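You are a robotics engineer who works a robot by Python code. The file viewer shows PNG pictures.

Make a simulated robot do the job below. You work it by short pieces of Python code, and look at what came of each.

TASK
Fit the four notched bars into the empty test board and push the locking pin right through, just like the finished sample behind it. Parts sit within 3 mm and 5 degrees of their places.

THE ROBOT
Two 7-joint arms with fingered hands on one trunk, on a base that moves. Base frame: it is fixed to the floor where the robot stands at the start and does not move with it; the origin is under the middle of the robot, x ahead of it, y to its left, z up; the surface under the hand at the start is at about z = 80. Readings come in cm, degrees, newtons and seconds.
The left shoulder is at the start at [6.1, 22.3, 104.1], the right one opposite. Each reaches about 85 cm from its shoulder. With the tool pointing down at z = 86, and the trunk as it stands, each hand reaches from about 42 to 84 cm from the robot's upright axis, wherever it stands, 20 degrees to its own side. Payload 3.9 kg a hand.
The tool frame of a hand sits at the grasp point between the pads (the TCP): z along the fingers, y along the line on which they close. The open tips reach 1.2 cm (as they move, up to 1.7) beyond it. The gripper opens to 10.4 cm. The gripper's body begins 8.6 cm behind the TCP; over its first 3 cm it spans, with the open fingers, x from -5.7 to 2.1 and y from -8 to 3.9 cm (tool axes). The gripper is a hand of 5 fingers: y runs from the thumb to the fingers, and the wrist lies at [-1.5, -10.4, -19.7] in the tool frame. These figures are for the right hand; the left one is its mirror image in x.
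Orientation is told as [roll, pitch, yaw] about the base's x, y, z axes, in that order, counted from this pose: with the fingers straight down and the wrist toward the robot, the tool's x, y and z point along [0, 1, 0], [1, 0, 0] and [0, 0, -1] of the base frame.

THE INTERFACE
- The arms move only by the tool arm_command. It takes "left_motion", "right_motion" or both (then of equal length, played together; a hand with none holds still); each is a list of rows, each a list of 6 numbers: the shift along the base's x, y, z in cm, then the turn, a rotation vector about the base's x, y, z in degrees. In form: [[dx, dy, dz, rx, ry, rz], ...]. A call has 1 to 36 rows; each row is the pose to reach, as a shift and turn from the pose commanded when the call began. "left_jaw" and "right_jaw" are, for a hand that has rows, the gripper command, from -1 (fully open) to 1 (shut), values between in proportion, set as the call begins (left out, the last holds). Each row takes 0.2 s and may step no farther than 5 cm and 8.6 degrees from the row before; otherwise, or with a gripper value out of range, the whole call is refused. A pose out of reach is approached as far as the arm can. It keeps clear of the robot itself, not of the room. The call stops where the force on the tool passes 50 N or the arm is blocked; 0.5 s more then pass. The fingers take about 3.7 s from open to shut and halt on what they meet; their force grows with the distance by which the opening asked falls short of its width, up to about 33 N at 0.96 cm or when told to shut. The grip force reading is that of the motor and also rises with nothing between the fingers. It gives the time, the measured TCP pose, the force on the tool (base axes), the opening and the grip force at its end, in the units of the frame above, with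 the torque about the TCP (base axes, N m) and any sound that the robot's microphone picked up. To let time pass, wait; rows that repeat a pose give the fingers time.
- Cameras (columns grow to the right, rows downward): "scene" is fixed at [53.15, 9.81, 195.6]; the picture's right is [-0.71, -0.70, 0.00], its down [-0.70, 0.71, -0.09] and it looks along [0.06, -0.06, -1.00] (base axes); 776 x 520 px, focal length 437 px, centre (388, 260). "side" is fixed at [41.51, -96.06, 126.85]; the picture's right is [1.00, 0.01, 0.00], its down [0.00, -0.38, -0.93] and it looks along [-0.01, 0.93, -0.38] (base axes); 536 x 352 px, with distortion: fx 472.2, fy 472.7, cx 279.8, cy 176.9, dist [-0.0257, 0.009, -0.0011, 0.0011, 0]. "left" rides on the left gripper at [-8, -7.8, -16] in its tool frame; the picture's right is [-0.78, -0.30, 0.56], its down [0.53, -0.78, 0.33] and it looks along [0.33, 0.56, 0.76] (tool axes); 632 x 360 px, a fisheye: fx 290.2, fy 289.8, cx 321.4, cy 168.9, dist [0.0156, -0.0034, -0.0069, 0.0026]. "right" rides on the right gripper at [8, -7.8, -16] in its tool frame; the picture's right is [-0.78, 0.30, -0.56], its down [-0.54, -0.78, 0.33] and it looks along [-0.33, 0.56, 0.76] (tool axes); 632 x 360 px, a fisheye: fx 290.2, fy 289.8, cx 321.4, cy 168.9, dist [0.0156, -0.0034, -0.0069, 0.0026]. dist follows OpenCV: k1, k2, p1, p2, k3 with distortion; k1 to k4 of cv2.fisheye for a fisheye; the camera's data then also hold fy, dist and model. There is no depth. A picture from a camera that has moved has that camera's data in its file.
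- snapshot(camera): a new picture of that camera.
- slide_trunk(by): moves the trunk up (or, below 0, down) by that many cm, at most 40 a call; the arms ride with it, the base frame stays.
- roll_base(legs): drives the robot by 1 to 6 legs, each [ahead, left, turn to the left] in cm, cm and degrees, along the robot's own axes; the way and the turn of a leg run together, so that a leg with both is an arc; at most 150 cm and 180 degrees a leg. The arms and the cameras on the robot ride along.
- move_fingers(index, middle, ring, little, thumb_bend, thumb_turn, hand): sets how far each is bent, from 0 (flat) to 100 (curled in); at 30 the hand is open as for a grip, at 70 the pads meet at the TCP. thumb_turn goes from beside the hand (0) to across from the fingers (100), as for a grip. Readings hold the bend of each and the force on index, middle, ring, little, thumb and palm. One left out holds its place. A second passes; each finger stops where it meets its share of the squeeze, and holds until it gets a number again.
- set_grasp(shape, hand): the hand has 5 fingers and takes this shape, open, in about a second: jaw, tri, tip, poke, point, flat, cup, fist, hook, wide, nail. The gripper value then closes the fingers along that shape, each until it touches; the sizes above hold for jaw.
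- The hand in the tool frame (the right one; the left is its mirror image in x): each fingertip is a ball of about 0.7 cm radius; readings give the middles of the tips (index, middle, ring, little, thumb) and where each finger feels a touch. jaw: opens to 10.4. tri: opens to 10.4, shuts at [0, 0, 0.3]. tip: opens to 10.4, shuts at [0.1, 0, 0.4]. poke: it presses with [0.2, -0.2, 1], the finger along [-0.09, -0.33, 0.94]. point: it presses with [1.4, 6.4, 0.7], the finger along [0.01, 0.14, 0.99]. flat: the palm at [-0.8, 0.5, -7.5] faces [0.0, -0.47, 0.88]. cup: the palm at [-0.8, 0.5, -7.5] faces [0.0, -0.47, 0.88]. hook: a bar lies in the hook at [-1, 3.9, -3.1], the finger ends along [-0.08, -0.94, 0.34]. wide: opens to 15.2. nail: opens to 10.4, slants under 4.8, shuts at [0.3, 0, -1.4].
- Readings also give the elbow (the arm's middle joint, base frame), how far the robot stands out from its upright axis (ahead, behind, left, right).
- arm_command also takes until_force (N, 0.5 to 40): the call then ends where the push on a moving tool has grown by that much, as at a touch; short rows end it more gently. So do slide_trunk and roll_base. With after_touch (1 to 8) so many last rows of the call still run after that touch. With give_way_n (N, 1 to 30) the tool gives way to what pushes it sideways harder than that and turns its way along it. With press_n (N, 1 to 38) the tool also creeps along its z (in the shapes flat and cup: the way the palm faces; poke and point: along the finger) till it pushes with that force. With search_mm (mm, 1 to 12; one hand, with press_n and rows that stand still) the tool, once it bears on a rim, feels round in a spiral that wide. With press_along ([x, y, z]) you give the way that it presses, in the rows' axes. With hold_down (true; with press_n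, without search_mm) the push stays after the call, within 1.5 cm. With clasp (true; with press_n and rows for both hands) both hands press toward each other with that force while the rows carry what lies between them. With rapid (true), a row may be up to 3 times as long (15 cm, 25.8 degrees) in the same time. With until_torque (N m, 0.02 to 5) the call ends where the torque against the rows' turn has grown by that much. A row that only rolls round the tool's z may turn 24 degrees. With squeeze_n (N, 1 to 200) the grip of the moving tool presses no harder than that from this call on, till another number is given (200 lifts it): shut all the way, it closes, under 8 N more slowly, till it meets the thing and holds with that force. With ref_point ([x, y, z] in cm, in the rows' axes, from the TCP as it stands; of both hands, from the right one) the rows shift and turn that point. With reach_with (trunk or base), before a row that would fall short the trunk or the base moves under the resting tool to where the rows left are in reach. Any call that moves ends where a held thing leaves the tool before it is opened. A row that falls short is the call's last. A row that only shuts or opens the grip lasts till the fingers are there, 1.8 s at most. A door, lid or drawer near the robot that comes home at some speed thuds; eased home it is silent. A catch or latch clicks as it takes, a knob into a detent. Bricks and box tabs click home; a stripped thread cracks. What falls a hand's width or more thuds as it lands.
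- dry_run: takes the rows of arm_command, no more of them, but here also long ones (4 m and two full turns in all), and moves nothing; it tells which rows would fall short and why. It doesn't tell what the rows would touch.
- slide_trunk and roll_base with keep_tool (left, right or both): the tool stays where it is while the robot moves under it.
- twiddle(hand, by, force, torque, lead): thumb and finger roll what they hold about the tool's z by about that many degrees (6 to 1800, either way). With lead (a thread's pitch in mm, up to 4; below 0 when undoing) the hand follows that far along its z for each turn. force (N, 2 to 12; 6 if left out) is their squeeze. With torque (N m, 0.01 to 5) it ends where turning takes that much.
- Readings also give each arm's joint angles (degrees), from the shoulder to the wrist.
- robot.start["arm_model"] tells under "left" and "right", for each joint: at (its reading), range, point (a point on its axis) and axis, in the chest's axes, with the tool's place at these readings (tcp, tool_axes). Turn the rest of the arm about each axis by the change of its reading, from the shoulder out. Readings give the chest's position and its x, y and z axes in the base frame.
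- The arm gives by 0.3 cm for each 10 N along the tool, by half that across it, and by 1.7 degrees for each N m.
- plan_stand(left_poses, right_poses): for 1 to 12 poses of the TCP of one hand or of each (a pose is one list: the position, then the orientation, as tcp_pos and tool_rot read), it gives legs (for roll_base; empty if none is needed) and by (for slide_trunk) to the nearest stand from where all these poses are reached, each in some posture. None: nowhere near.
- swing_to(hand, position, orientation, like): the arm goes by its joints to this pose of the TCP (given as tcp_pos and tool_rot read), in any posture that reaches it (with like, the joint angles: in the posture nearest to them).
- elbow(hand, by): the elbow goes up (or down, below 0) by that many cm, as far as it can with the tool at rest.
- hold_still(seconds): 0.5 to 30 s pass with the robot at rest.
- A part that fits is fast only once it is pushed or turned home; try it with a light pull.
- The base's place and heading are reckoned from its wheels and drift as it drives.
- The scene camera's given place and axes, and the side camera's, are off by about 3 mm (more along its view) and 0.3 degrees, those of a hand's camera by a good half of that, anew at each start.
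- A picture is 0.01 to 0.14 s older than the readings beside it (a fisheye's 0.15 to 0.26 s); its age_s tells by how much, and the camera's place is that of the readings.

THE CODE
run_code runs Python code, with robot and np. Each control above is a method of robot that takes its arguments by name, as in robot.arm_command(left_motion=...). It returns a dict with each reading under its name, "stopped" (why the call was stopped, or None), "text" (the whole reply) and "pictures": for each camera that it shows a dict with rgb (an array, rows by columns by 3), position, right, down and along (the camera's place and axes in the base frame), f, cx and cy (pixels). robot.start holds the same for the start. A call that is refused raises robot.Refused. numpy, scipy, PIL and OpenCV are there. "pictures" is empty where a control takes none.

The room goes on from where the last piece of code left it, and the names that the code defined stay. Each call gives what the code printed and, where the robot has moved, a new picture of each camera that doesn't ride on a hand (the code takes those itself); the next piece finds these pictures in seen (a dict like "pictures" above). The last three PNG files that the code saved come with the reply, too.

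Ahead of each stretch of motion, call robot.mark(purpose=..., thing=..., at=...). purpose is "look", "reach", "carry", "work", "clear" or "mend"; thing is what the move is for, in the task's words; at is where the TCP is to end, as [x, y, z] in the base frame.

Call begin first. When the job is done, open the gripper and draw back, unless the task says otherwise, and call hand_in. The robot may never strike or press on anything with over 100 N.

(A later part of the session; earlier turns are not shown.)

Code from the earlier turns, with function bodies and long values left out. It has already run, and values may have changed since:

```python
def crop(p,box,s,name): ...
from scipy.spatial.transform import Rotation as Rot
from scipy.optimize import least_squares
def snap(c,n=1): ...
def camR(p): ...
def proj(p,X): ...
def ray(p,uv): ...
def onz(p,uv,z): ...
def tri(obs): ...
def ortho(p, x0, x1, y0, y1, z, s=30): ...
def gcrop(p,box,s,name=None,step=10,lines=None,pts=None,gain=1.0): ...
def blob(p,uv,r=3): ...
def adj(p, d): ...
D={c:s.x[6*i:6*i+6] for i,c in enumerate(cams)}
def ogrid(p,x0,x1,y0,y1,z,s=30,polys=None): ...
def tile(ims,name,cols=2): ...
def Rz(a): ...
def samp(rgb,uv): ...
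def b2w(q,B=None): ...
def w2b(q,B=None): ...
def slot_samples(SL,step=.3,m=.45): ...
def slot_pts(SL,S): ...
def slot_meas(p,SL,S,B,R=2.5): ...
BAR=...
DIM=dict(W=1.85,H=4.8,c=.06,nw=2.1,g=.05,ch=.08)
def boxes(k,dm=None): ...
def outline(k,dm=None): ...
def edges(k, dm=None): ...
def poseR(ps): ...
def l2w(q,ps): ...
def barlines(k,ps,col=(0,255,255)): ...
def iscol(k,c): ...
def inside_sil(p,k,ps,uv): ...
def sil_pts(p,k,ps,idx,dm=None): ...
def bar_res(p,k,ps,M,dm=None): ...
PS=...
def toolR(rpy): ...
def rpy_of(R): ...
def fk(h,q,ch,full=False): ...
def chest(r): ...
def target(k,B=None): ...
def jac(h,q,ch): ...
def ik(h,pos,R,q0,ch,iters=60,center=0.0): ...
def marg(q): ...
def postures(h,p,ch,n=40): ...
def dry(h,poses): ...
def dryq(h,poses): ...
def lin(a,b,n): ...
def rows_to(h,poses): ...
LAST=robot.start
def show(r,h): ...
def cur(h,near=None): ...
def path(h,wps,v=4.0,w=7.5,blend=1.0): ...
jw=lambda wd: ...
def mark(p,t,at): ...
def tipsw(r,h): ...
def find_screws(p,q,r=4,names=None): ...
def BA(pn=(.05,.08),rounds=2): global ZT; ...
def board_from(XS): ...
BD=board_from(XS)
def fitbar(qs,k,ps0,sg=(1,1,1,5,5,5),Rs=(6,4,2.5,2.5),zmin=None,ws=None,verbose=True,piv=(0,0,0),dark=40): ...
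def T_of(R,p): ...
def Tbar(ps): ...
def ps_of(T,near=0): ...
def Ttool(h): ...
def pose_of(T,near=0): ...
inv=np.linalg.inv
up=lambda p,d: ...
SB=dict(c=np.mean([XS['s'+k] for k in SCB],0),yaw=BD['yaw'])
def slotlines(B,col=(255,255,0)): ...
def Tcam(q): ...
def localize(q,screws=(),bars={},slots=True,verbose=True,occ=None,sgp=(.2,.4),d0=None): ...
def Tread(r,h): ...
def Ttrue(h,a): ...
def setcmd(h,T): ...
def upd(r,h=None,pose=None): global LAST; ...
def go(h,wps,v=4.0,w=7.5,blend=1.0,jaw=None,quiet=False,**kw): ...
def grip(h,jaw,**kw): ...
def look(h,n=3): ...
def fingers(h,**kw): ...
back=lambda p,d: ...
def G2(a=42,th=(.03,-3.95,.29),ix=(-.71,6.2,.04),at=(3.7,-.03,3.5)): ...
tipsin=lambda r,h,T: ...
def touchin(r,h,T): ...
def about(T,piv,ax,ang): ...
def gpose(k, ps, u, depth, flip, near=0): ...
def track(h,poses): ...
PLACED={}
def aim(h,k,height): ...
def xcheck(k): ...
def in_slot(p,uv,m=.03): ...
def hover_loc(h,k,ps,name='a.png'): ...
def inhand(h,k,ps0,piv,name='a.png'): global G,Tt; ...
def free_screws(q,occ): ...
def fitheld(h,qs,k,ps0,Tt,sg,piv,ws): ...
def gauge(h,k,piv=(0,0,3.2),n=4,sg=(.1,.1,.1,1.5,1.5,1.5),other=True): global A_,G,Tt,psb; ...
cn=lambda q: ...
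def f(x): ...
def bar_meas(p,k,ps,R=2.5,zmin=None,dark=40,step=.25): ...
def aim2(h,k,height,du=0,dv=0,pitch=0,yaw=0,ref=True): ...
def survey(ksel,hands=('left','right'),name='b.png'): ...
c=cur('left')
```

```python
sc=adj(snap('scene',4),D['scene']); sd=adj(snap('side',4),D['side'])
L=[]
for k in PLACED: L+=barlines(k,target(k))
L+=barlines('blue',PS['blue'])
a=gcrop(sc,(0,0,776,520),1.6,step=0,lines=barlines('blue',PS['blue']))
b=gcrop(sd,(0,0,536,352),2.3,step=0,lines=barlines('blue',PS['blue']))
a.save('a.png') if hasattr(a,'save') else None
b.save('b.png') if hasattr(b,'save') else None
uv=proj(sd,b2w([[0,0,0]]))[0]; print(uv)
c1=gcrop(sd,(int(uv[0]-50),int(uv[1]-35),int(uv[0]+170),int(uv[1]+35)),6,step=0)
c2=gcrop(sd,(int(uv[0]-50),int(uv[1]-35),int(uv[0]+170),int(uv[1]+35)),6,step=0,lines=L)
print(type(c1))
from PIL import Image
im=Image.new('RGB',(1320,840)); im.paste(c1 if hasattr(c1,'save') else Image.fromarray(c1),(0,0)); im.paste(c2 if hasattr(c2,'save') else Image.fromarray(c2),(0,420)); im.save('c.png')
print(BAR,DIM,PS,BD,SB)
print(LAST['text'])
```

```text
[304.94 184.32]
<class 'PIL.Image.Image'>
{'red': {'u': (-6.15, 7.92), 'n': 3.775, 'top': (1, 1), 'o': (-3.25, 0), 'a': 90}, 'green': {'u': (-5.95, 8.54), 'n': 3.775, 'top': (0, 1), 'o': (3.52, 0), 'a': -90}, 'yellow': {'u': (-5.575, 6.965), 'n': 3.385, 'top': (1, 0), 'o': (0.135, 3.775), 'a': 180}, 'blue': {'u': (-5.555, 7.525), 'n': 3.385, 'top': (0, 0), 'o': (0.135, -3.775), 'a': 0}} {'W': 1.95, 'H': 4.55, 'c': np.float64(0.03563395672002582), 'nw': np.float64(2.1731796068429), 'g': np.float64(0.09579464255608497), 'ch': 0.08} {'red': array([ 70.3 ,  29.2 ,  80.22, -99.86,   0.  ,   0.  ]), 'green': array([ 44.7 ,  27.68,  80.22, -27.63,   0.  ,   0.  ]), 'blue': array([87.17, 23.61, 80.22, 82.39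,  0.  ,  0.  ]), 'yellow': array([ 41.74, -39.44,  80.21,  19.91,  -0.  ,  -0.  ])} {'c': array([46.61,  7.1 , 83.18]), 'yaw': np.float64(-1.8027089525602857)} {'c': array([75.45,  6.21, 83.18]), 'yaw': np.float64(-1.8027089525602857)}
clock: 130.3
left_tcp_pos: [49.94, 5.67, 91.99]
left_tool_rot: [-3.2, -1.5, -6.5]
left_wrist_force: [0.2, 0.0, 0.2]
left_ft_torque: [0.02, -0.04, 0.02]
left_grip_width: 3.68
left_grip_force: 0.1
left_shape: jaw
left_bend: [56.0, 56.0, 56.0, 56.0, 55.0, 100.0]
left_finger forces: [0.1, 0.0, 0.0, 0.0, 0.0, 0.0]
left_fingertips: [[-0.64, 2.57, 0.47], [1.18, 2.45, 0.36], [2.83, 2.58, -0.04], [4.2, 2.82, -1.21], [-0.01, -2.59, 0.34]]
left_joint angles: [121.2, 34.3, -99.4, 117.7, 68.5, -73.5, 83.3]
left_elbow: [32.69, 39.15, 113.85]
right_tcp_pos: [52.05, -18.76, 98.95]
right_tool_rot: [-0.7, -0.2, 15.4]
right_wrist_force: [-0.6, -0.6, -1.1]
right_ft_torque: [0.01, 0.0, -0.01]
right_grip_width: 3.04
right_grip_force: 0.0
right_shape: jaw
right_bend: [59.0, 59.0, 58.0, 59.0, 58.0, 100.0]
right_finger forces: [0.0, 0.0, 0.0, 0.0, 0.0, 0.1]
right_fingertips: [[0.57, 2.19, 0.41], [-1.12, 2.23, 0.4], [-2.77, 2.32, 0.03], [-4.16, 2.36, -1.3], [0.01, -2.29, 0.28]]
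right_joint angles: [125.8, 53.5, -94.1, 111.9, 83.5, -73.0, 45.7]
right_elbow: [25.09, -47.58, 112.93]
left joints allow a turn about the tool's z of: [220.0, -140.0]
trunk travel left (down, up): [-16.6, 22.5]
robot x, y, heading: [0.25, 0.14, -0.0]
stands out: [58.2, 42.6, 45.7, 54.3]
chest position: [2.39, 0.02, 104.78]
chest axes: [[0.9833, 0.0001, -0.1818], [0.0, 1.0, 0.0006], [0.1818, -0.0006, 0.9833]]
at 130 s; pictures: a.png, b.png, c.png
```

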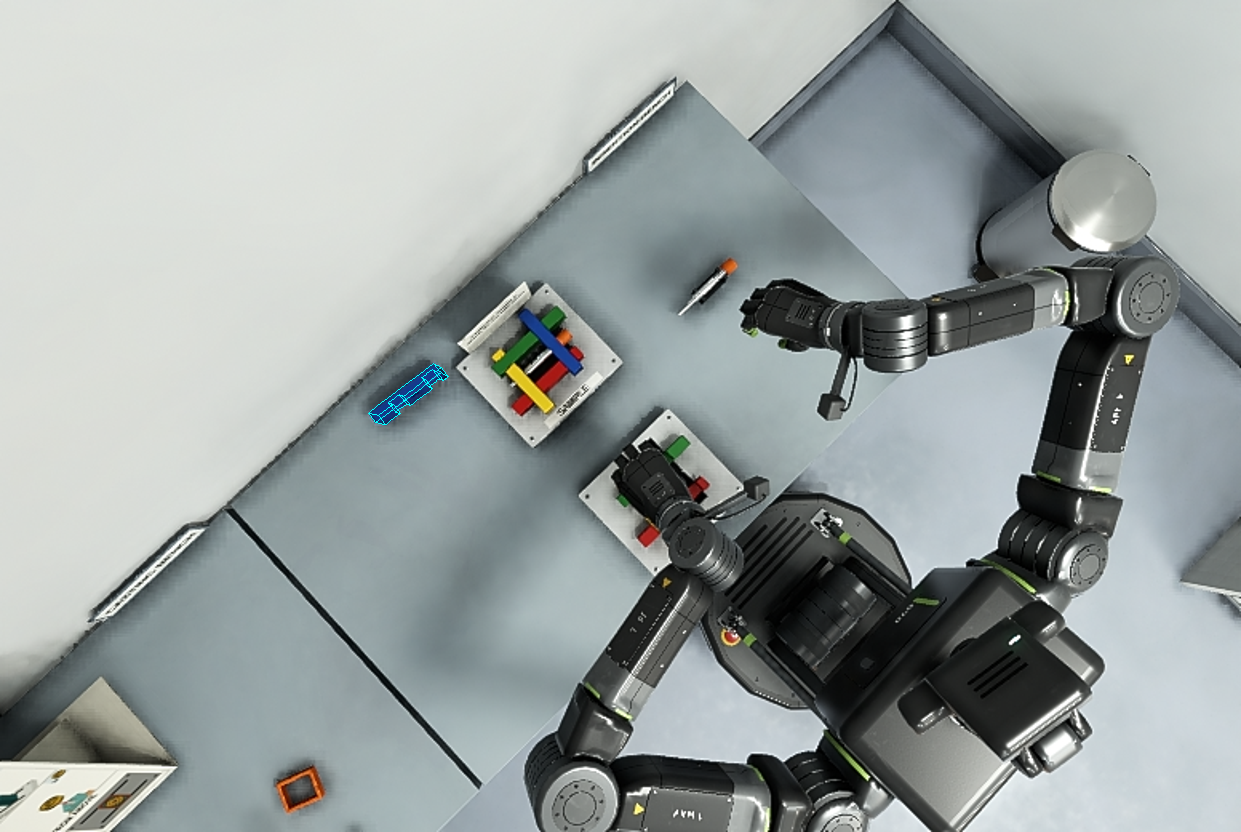

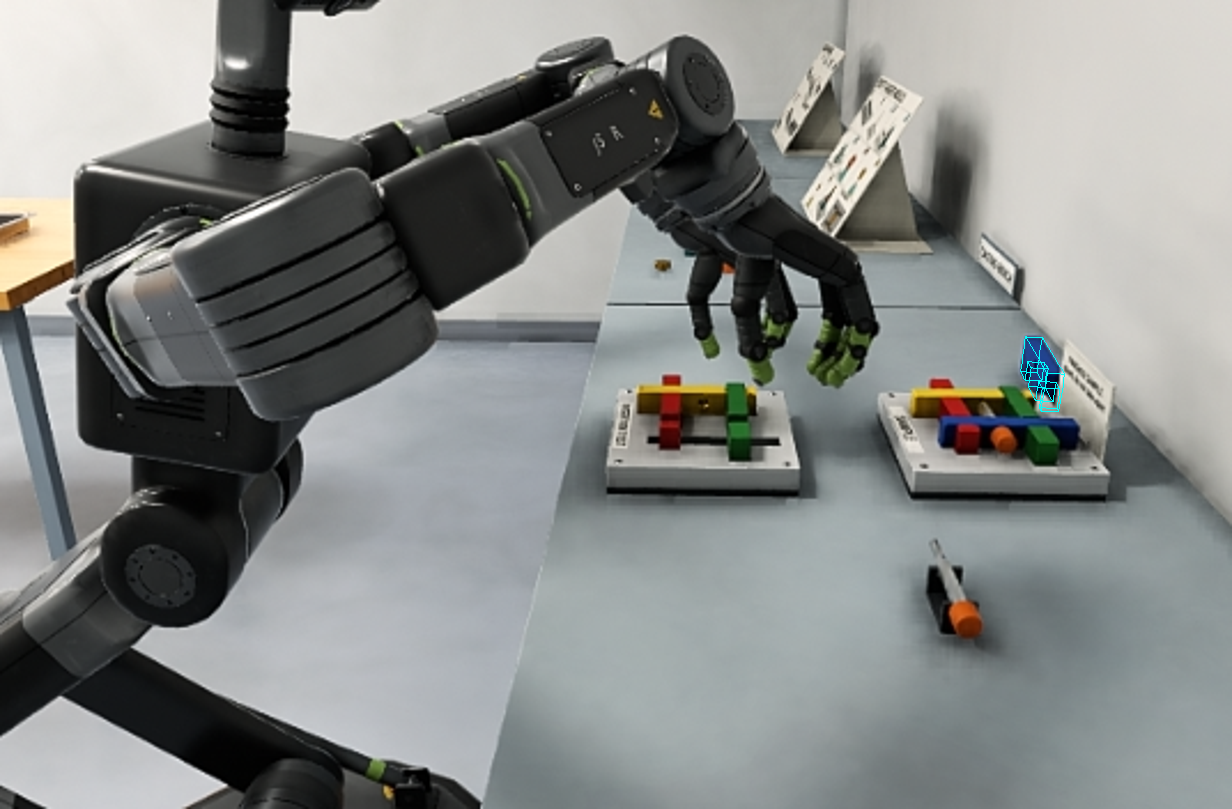

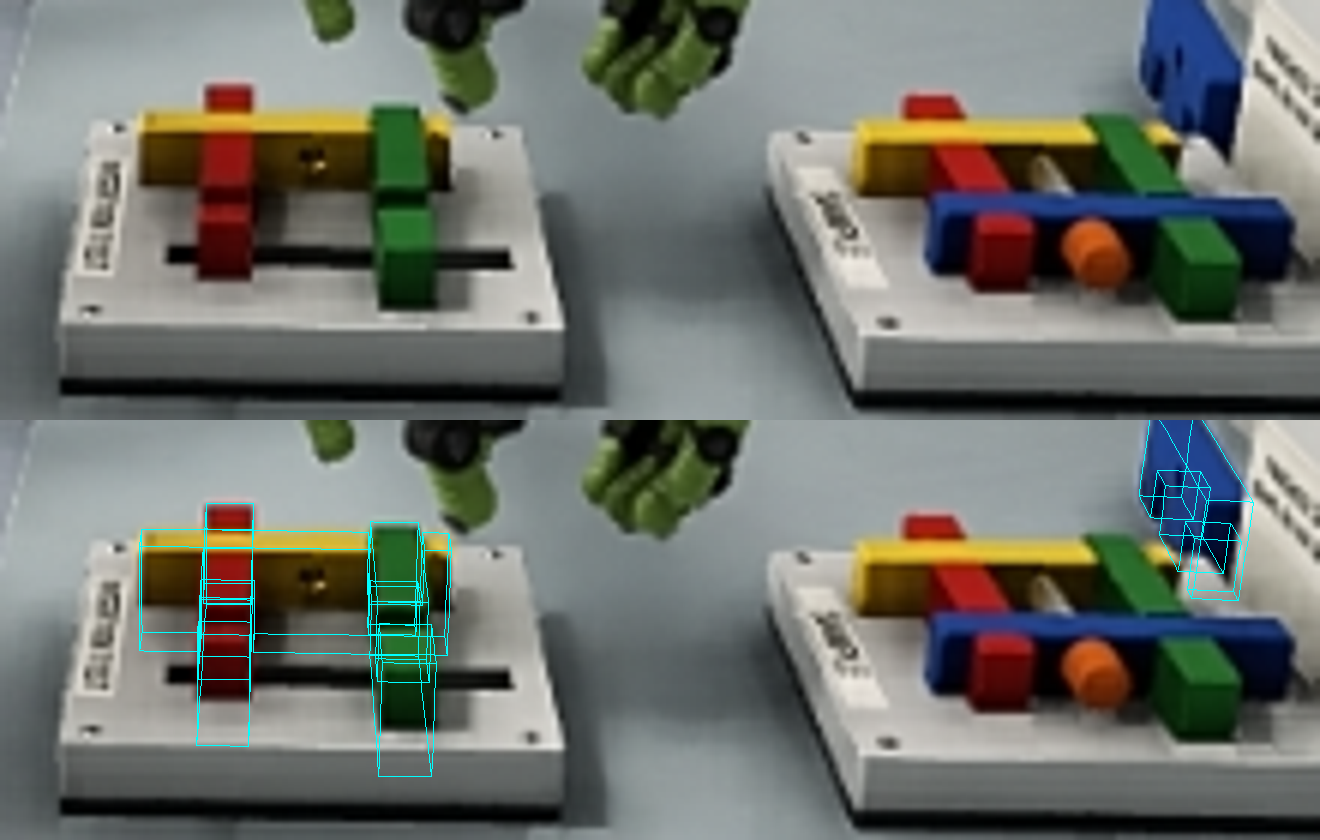

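```python
gb=gpose('blue',PS['blue'],-0.8,1.0,+1); print(gb)
pb=gpose('blue',target('blue'),-0.8,1.0,+1); print(pb)
r=robot.plan_stand(left_poses=[list(map(float,gb)),list(map(float,up(gb,8))),list(map(float,pb))]); print({k:v for k,v in r.items() if k not in robot.start or k=='text'})
print(robot.dry_run(left_motion=rows_to('left',[up(gb,8),gb]))['text'][:900])
# base outline
pts=np.array([[770,495],[800,492],[830,493],[868,512],[890,540],[902,570],[702,622],[712,655],[745,688],[790,706]])/1.6
for z in (15,25,35):
    P=np.array([onz(sc,p,z) for p in pts]); print(z,np.round(P[:,:2],1).tolist(),np.round(np.hypot(P[:,0],P[:,1]),1))
gcrop(sc,(400,280,620,480),5,'a.png',step=20,gain=1.6)
gcrop(sd,(0,220,260,352),5,'b.png',step=20,gain=1.6)
```

```text
[87.07 22.82 83.77  0.    0.   -7.61]
[ 45.83   3.35  84.73   0.     0.   -91.8 ]
{'text': 'legs: [[22.5, 7.5, 0.0]]\nby: 0.0', 'legs': [[22.5, 7.5, 0.0]], 'by': 0.0}
left hand would fall short: row 1, 2 (row 1: the arm is stretched; short by 8.6 cm and 0.0 degrees; no clear posture reaches the last pose from here; it does with the base 10.0 cm ahead and 0.0 to the left and the trunk moved by -15.0; with reach_with the robot looks for a place from which the rows are in reach)
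left fingertips at the last pose, as now bent (base frame): [[89.2, 22.1, 83.3], [89.4, 23.8, 83.3], [89.8, 25.5, 83.7], [90.1, 26.9, 84.9], [84.2, 23.4, 83.4]]
15 [[22.3, -13.4], [17.3, -19.4], [11.6, -24.6], [1.3, -27.9], [-7.5, -26.6], [-14.8, -23.1], [12.7, 21.9], [5.2, 26.0], [-6.3, 26.1], [-17.4, 21.4]] [26.  26.  27.2 27.9 27.6 27.5 25.3 26.5 26.8 27.5]
25 [[24.0, -12.2], [19.3, -17.8], [13.9, -22.7], [4.2, -25.8], [-4.2, -24.6], [-11.1, -21.3], [14.9, 21.2], [7.9, 25.1], [-3.0, 25.2], [-13.5, 20.7]] [26.9 26.2 26.6 26.1 24.9 24.  25.9 26.3 25.4 24.7]
35 [[25.7, -10.9], [21.2, -16.2], [16.2, -20.8], [7.0, -23.7], [-0.8, -22.5], [-7.3, -19.5], [17.1, 20.6], [10.5, 24.2], [0.3, 24.3], [-9.6, 20.1]] [27.9 26.7 26.3 24.7 22.6 20.8 26.8 26.4 24.3 22.3]
at 130 s; pictures: scene, side, a.png, b.png
```

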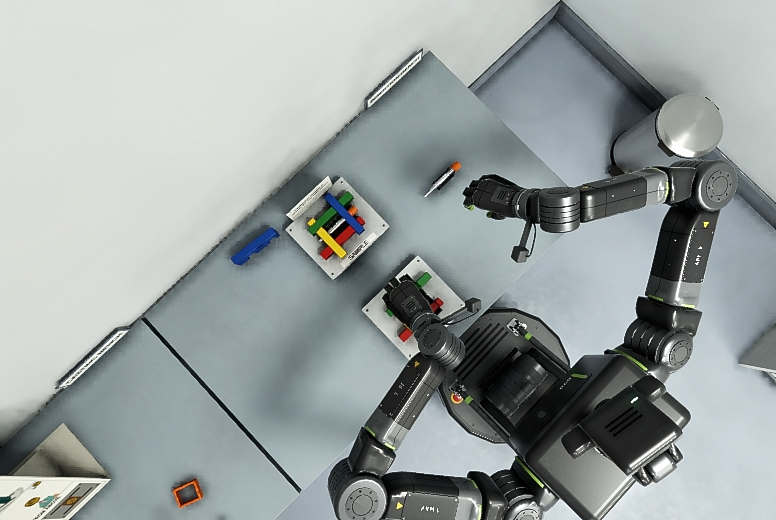

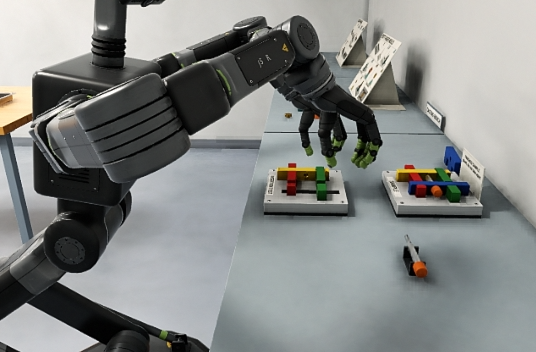

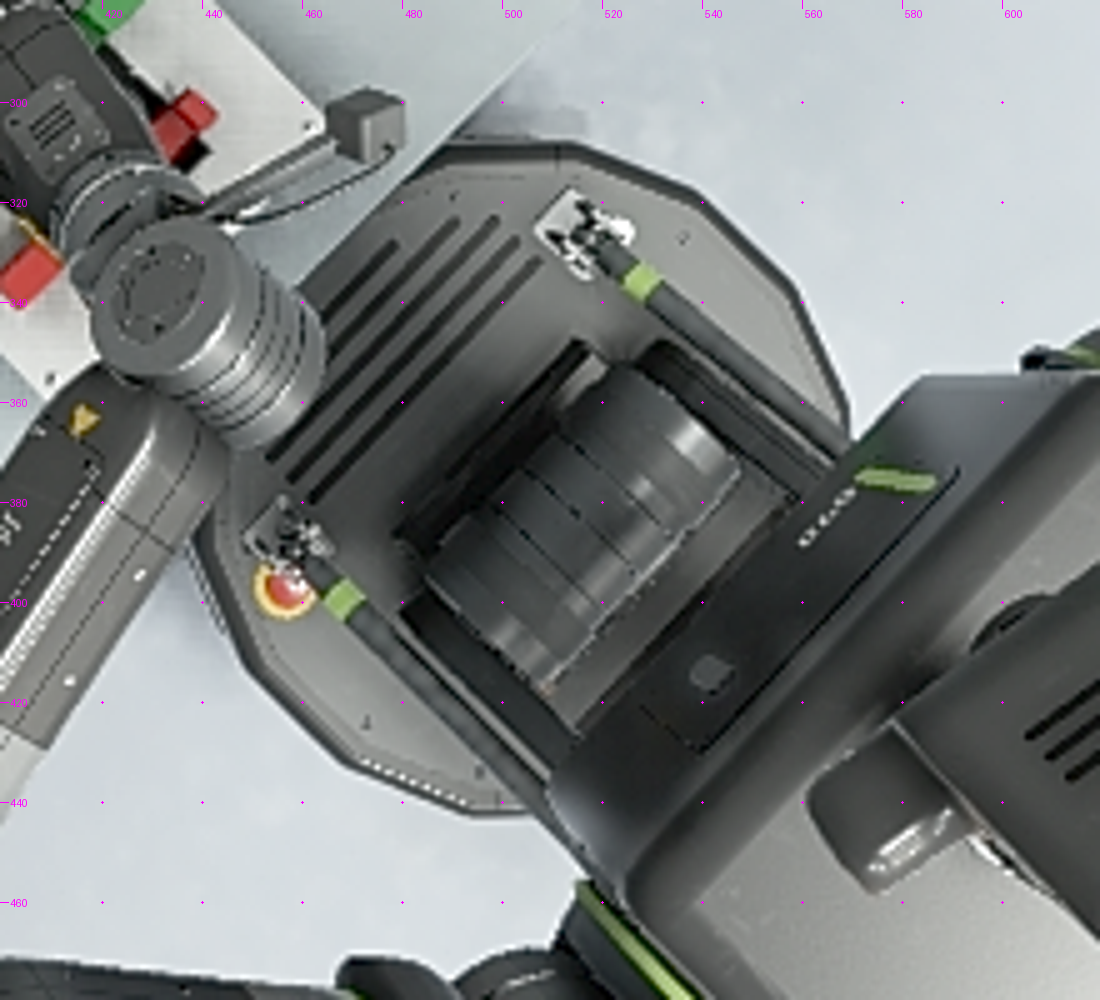

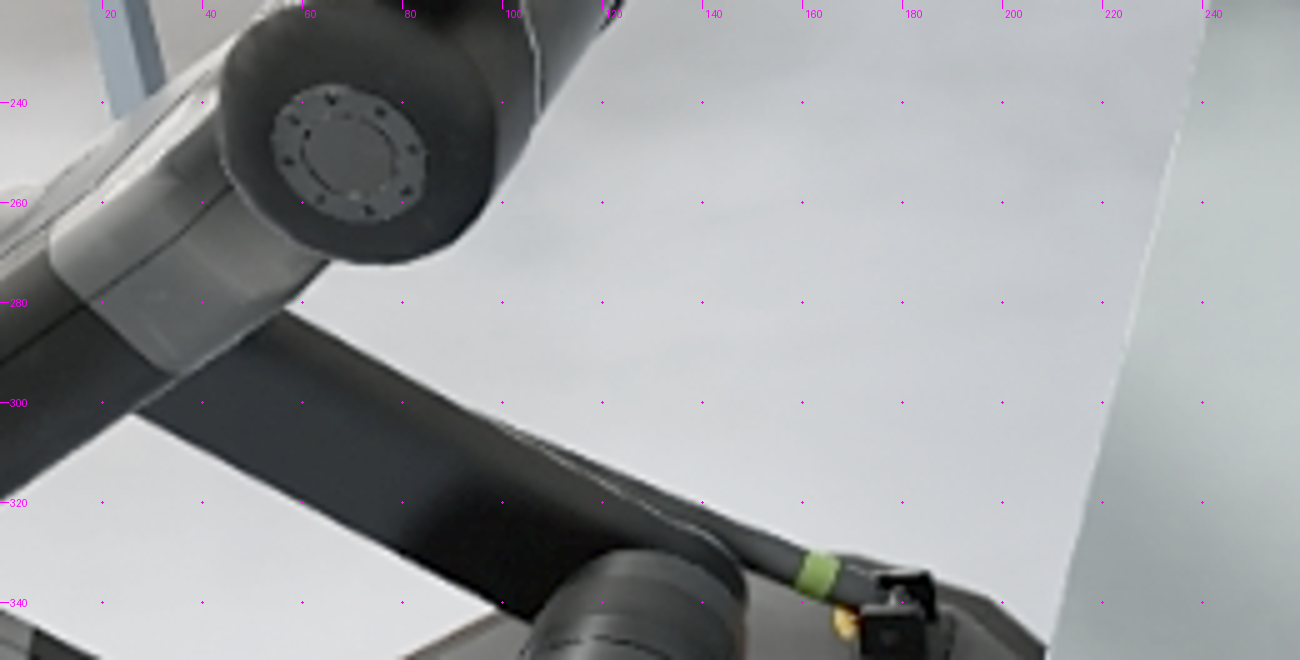

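```python
def Tb(dx,dy,th): return T_of(Rot.from_euler('z',th,degrees=True).as_matrix(),[dx,dy,0])
def emu(p,B):
    T=inv(Tb(*B))@T_of(toolR(p[3:]),p[:3]); return pose_of(T,p[5]-B[2])
pg=np.array([64.4,-27,82.9,0,0,0.]); pi1=np.array([46.3,-10,84.9,0,0,-2.]); pi2=np.array([45.8,-1,84.9,0,0,-2.])
for B in [(4.5,0,-12),(4.5,0,-15),(4.5,0,-18),(4.5,6,-15),(4.5,8,-18),(4,12,-18)]:
    print(B)
    print('  L pick',dryq('left',[emu(p,B) for p in (np.r_[70,20,96,0,0,-7.6],up(gb,6),gb)]))
    print('  L place',dryq('left',[emu(p,B) for p in (np.r_[70,25,96,0,0,-30],up(pb,8),pb)]))
    print('  R',dryq('right',[emu(p,B) for p in (up(pg,6),pg,up(pg,6),pi1,pi2)]))
```

```text
(4.5, 0, -12)
  L pick every row is in reach
  L place every row is in reach
  R every row is in reach
(4.5, 0, -15)
  L pick every row is in reach
  L place every row is in reach
  R every row is in reach
(4.5, 0, -18)
  L pick every row is in reach
  L place every row is in reach
  R every row is in reach
(4.5, 6, -15)
  L pick every row is in reach
  L place every row is in reach
  R every row is in reach
(4.5, 8, -18)
  L pick every row is in reach
  L place every row is in reach
  R every row is in reach
(4, 12, -18)
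  L pick every row is in reach
  L place every row is in reach
  R every row is in reach
at 130 s; pictures: scene, side
```

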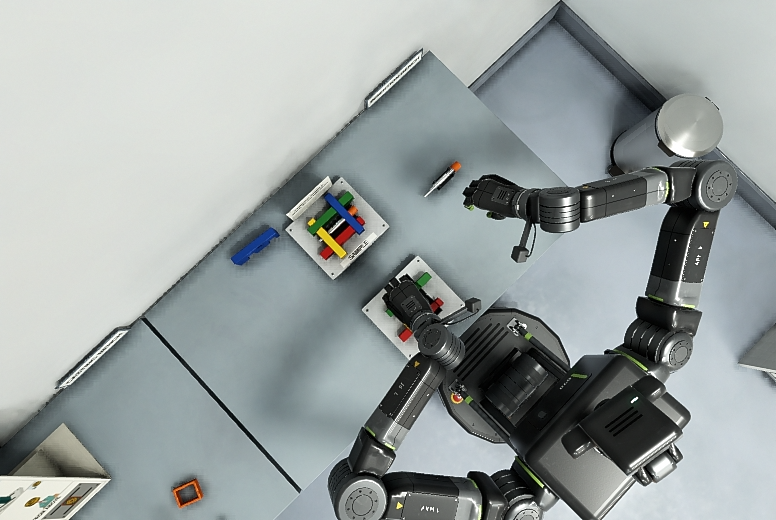

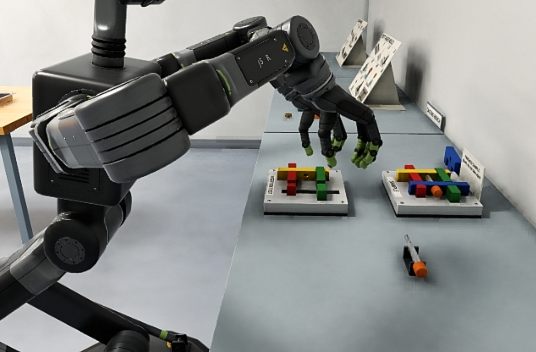

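```python
occ=dict(PLACED)
qr=look('right',6); qr=localize(qr,free_screws(qr,occ),{},occ=occ)
ql=look('left',6); ql=localize(ql,free_screws(ql,occ),{},occ=occ)
sc=adj(snap('scene',10),D['scene']); sd=adj(snap('side',10),D['side'])
PRE=dict(right=qr,left=ql,scene=sc,side=sd)
tile([gcrop(qr,(0,0,632,360),1.5,step=0),gcrop(ql,(0,0,632,360),1.5,step=0)],'a.png')
ims=[]
for p in (sc,sd,qr,ql):
    uv=proj(p,np.array([[x,y,z] for x in (62,67) for y in(-30,-14) for z in (80,84)])); H,W=p['rgb'].shape[:2]
    box=(int(max(0,uv[:,0].min())),int(max(0,uv[:,1].min())),int(min(W,uv[:,0].max())),int(min(H,uv[:,1].max()))); print(box)
    if box[2]-box[0]>5 and box[3]-box[1]>5: ims.append(gcrop(p,box,int(min(750/(box[2]-box[0]),700/(box[3]-box[1]))),step=10))
tile(ims,'b.png')
```

```text
loc [-0.15 -0.01  0.03 -0.08 -0.16 -0.07] slots 45 0.16 {'FR': array([0.57, 0.43]), 'FL': array([0.27, 0.13]), 'NR': array([0.29, 0.89])}
loc [-0.02  0.07  0.11 -0.05  0.16 -0.02] slots 44 0.19 {'FR': array([ 0.3 , -0.26]), 'NR': array([0.74, 0.01])}
(413, 151, 470, 210)
(386, 223, 439, 289)
(252, 136, 362, 247)
(430, 0, 539, 68)
at 130 s; pictures: a.png, b.png
```

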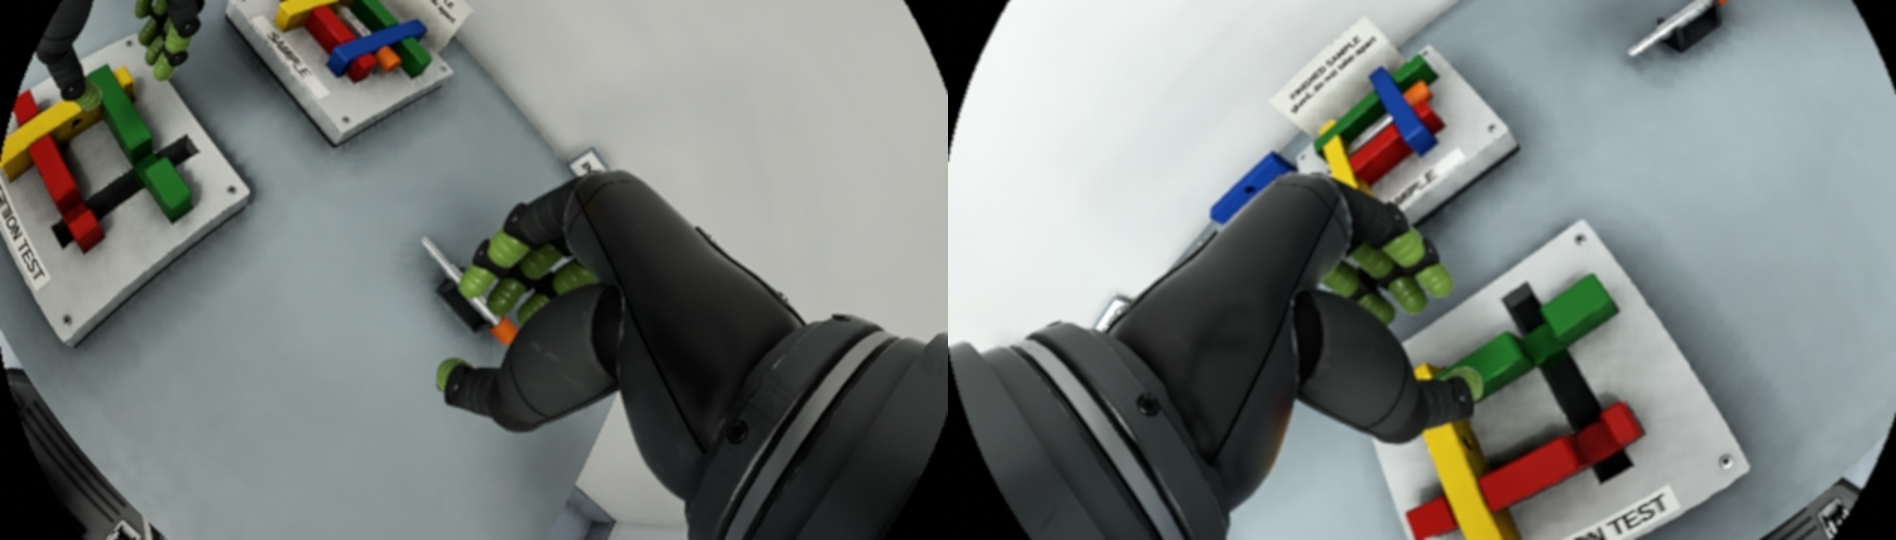

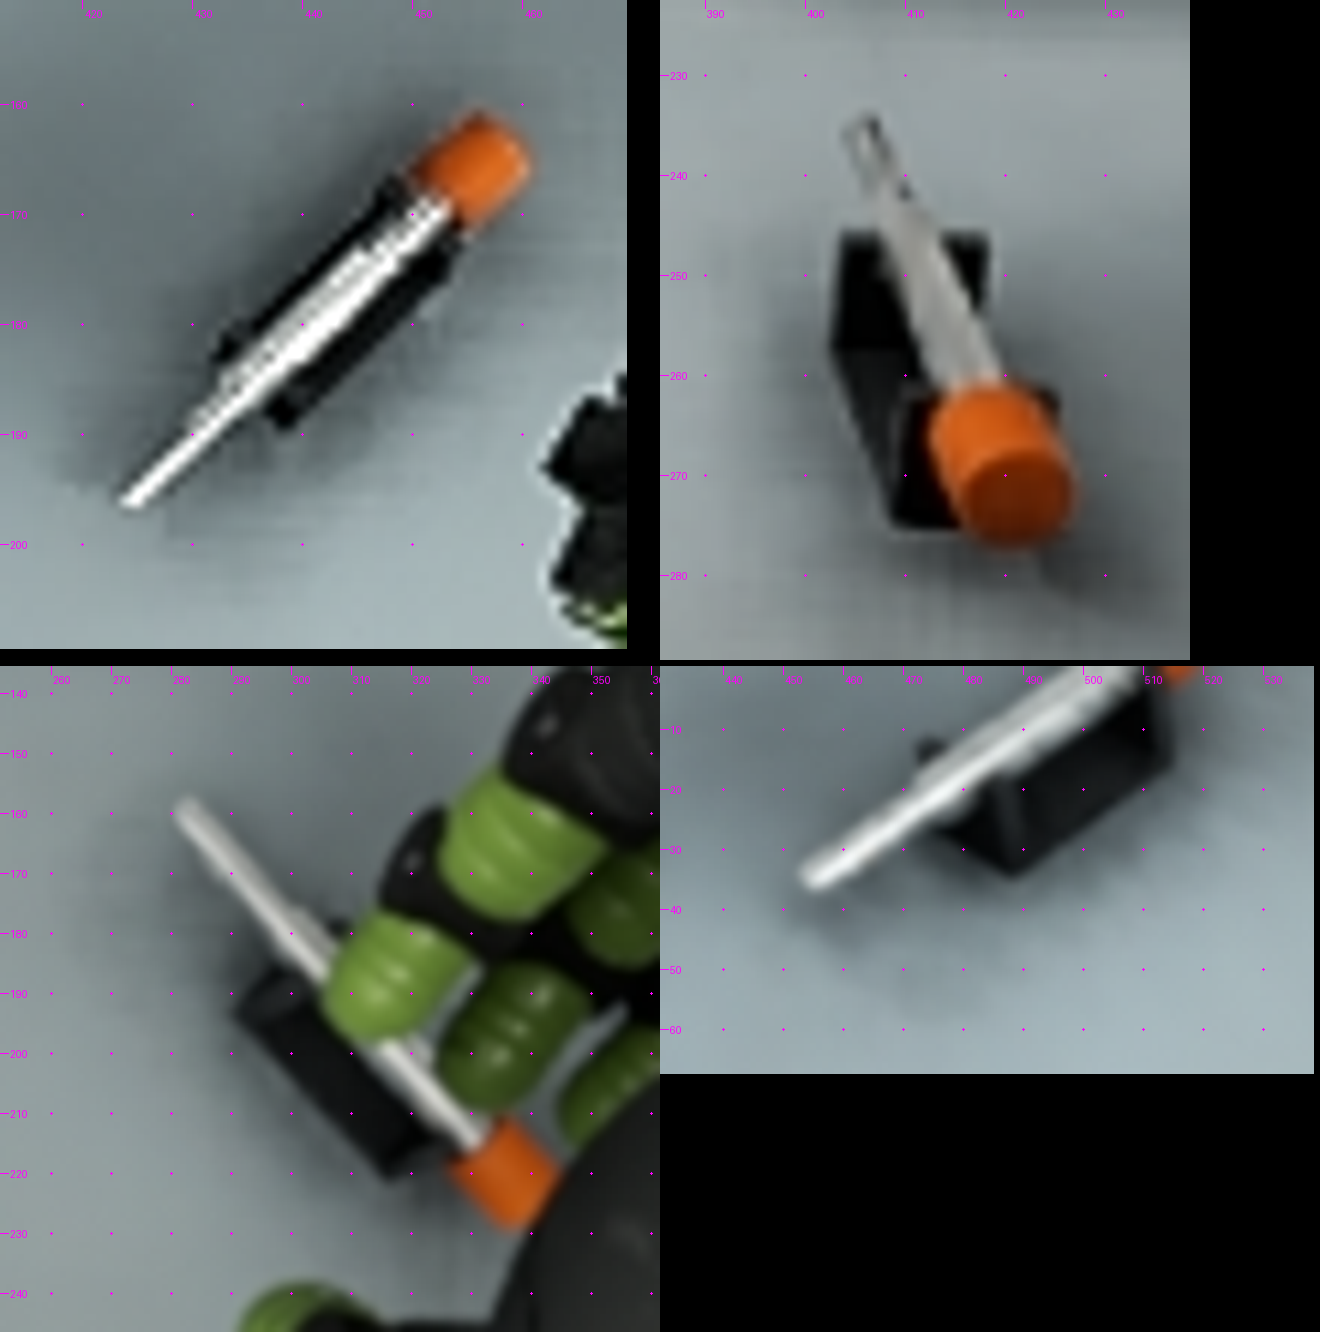

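```python
import cv2
from scipy.spatial import ConvexHull
def pinax(pp):
    y,t=np.radians(pp[3:5]); a=np.array([-np.sin(y)*np.cos(t),np.cos(y)*np.cos(t),np.sin(t)]); e1=np.array([np.cos(y),np.sin(y),0]); return a,e1,np.cross(e1,a)
def circ(pp,s,r,n=48):
    a,e1,e2=pinax(pp); t=np.linspace(0,2*np.pi,n,endpoint=False)[:,None]; return pp[:3]+s*a+r*(np.cos(t)*e1+np.sin(t)*e2)
PIN=dict(hr=1.0,hl=2.0,r1=.5,l1=7.0,r2=.3,l2=10.3)   # origin: inner face of head
def hull(p,pp,hr,hl):
    uv=proj(p,np.r_[circ(pp,0,hr),circ(pp,-hl,hr)]); return ConvexHull(uv),uv
def head_meas(p,pp,R=2.5):
    Hh,uv=hull(p,pp,PIN['hr'],PIN['hl']); V=uv[Hh.vertices]; V=np.r_[V,V[:1]]; c=np.r_[0,np.cumsum(np.linalg.norm(np.diff(V,axis=0),axis=1))]
    t=np.arange(0,c[-1],1.0); P=np.c_[np.interp(t,c,V[:,0]),np.interp(t,c,V[:,1])]
    n=Hh.equations[np.argmax(P@Hh.equations[:,:2].T+Hh.equations[:,2],1),:2]
    s=np.linspace(-R,R,41); g=samp(p['rgb'],P[:,None]+s[None,:,None]*n[:,None]); o=g[...,0]-g[...,1]*.75-g[...,2]*.25
    oi=o[:,:3].mean(1); oo=o[:,-3:].mean(1); a=np.clip((o-oo[:,None])/(oi-oo+1e-6)[:,None],0,1); e=-R+a.mean(1)*2*R
    co=g[:,-3:].mean(1); H,W=p['rgb'].shape[:2]
    ok=(oi>45)&(oo<22)&(P[:,1]>R+1)&(P[:,1]<H-R-2)
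    occl=(co.max(1)<55)|(co[:,1]>1.3*co[:,2])
    return (P+e[:,None]*n)[ok],occl[ok]
def head_res(p,pp,m,hr=None,hl=None):
    Hh,_=hull(p,pp,hr or PIN['hr'],hl or PIN['hl']); d=(m[0]@Hh.equations[:,:2].T+Hh.equations[:,2]).max(1)
    return np.where(m[1],np.maximum(d,0),d)
def pinlines(pp):
    L=[]
    for s0,s1,r in((-PIN['hl'],0,PIN['hr']),(0,PIN['l1'],PIN['r1']),(PIN['l1'],PIN['l2'],PIN['r2'])):
        for s in(s0,s1):
            c=circ(pp,s,r,16); L+=[(c[i],c[i-1]) for i in range(16)]
    a=pinax(pp)[0]; L.append((pp[:3],pp[:3]+PIN['l2']*a,(255,0,0))); return L
tips={'scene':(424.2,196.3),'side':(405.8,234.8),'right':(282.1,158.5),'left':(453.8,35.4)}
pp=np.array([64.4,-26,82.5,0,0.])
for it in range(4):
    M={c:head_meas(PRE[c],pp,3 if it<2 else 2.2) for c in('scene','side','right')}
    f=lambda x:np.concatenate([head_res(PRE[c],x[:5],M[c],x[5],x[6])/.5 for c in M]+[(proj(PRE[c],x[:3]+x[7]*pinax(x)[0])-tips[c])/(.4 if c in('scene','side') else .8) for c in tips])
    s=least_squares(f,np.r_[pp,PIN['hr'],PIN['hl'],PIN['l2']],loss='soft_l1'); x=s.x; pp=x[:5]; PIN.update(hr=x[5],hl=x[6],l2=x[7]); print(x,s.fun[-8:],[len(m[0]) for m in M.values()])
PP0=pp.copy()
# sample's pin head
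sp=np.r_[b2w([0.135,-4.725,1.3],SB),-1.8,0]
for it in range(3):
    M={c:head_meas(PRE[c],sp,2.2) for c in PRE}
    sp[:3]=least_squares(lambda x:np.concatenate([head_res(PRE[c],np.r_[x,sp[3:]],M[c])/.5 for c in M]),sp[:3],loss='soft_l1').x
print('sample head inner face',w2b(sp[:3],SB))
def pinview(qs,pp,name,extra=[],pad=1.5,sz=700):
    ims=[]
    for p in qs:
        uv=proj(p,np.r_[circ(pp,-2-pad,1+pad),circ(pp,10.5+pad,1+pad)]); H,W=p['rgb'].shape[:2]
        box=(int(max(0,uv[:,0].min())),int(max(0,uv[:,1].min())),int(min(W,uv[:,0].max())),int(min(H,uv[:,1].max())))
        if box[2]-box[0]>5 and box[3]-box[1]>5: ims.append(gcrop(p,box,min(sz/(box[2]-box[0]),sz/(box[3]-box[1])),step=10,lines=(pinlines(pp)+extra) if extra is not None else []))
    tile(ims,name)
pinview(PRE.values(),PP0,'a.png'); pinview(PRE.values(),sp,'b.png')
```

```text
[ 64.58 -26.28  82.38  -2.34   0.12   0.98   1.94  10.51] [-1.23 -0.38 -0.78 -0.06  0.01  0.79  0.17  0.13] [28, 42, 44]
[ 64.63 -26.48  82.34  -2.11   0.31   0.99   1.87  10.71] [-1.32 -0.42 -0.66  0.01  0.03  0.74  0.1   0.14] [29, 48, 56]
[ 64.64 -26.55  82.34  -2.06   0.34   0.99   1.84  10.78] [-1.33 -0.44 -0.63 -0.04  0.06  0.72  0.08  0.1 ] [31, 48, 56]
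[ 64.64 -26.59  82.34  -2.06   0.31   0.99   1.83  10.82] [-1.32 -0.45 -0.64 -0.06  0.06  0.72  0.09  0.09] [31, 48, 55]
sample head inner face [ 0.2  -4.73  1.31]
at 130 s; pictures: a.png, b.png
```

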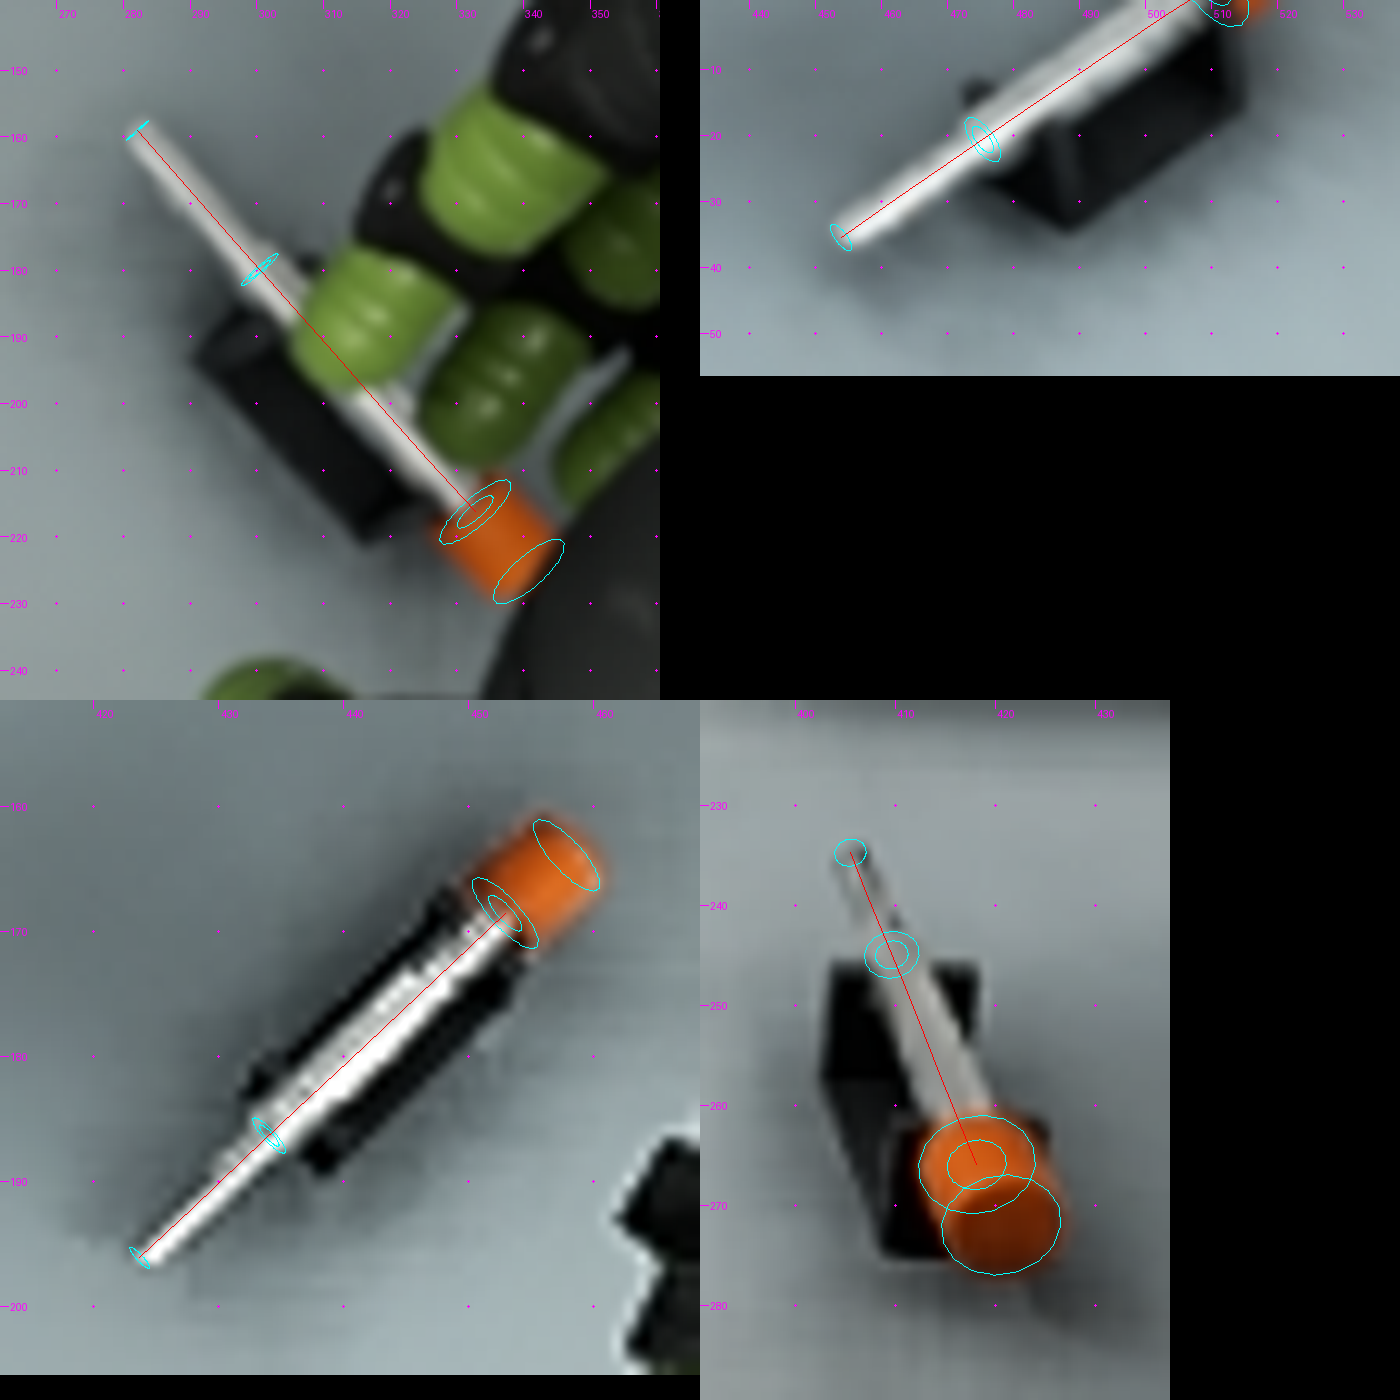

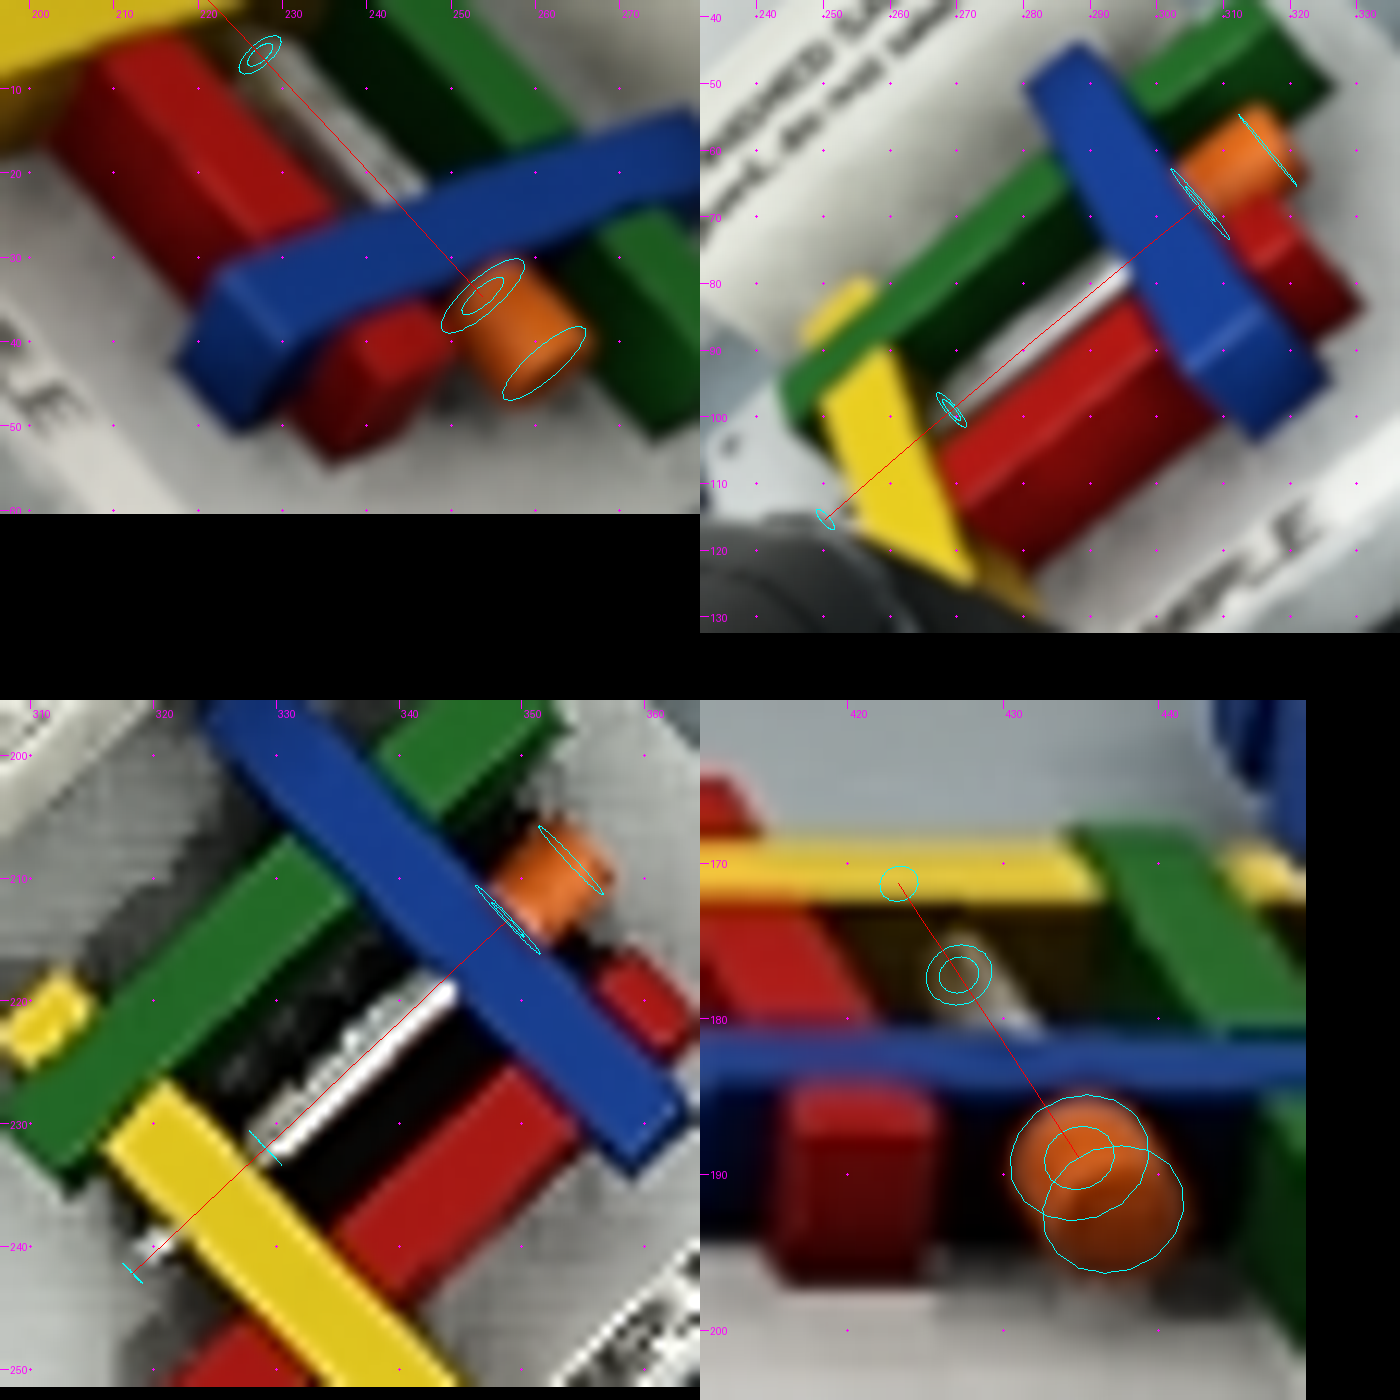

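```python
PIN.update(hr=1.0,hl=2.0,l2=10.65,l1=6.9); PP0=np.array([64.64,-26.47,82.35,-2.0,0.])
B=(4.45,-0.6,-16)
o1=dryq('left',[emu(cur('left'),B)]); o2=dryq('right',[emu(cur('right'),B)]); print(o1,o2)
if 'every' in o1:
    mark('reach','blue bar',cur('left'))
    r=upd(robot.roll_base(legs=[[4.5,0,-16]],keep_tool='both'))
    print(r['text'])
    for h in('left','right'): setcmd(h,Tread(r,h))
```

```text
every row is in reach every row is in reach
clock: 133.3
left_tcp_pos: [49.8, 5.99, 92.01]
left_tool_rot: [-3.7, -1.3, -6.4]
left_wrist_force: [-0.5, 0.6, 0.0]
left_ft_torque: [0.03, 0.02, 0.04]
left_grip_width: 3.68
left_grip_force: 0.0
left_shape: jaw
left_bend: [56.0, 56.0, 56.0, 56.0, 55.0, 100.0]
left_finger forces: [0.0, 0.1, 0.1, 0.0, 0.0, 0.0]
left_fingertips: [[-0.64, 2.57, 0.47], [1.18, 2.45, 0.36], [2.83, 2.58, -0.04], [4.2, 2.82, -1.21], [-0.01, -2.59, 0.34]]
left_joint angles: [127.2, 57.7, -101.5, 139.5, 69.3, -84.2, 93.6]
left_elbow: [40.08, 40.06, 112.26]
right_tcp_pos: [51.85, -18.57, 98.8]
right_tool_rot: [-0.7, -0.1, 15.5]
right_wrist_force: [0.0, -0.6, -1.0]
right_ft_torque: [-0.01, -0.02, -0.04]
right_grip_width: 3.04
right_grip_force: 0.1
right_shape: jaw
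right_bend: [59.0, 59.0, 58.0, 59.0, 58.0, 100.0]
right_finger forces: [0.1, 0.1, 0.1, 0.1, 0.0, 0.0]
right_fingertips: [[0.57, 2.19, 0.41], [-1.12, 2.23, 0.4], [-2.77, 2.32, 0.03], [-4.16, 2.36, -1.3], [0.01, -2.29, 0.28]]
right_joint angles: [123.1, 34.6, -91.1, 107.6, 85.1, -68.8, 46.0]
right_elbow: [24.44, -47.01, 115.05]
trunk travel left (down, up): [-16.7, 22.4]
robot x, y, heading: [4.44, -0.51, -15.8]
stands out: [57.3, 42.6, 55.7, 45.4]
chest position: [6.54, -1.2, 104.85]
chest axes: [[0.9462, -0.2686, -0.1806], [0.273, 0.962, -0.0006], [0.1739, -0.0487, 0.9836]]
at 133 s; pictures: scene, side
```

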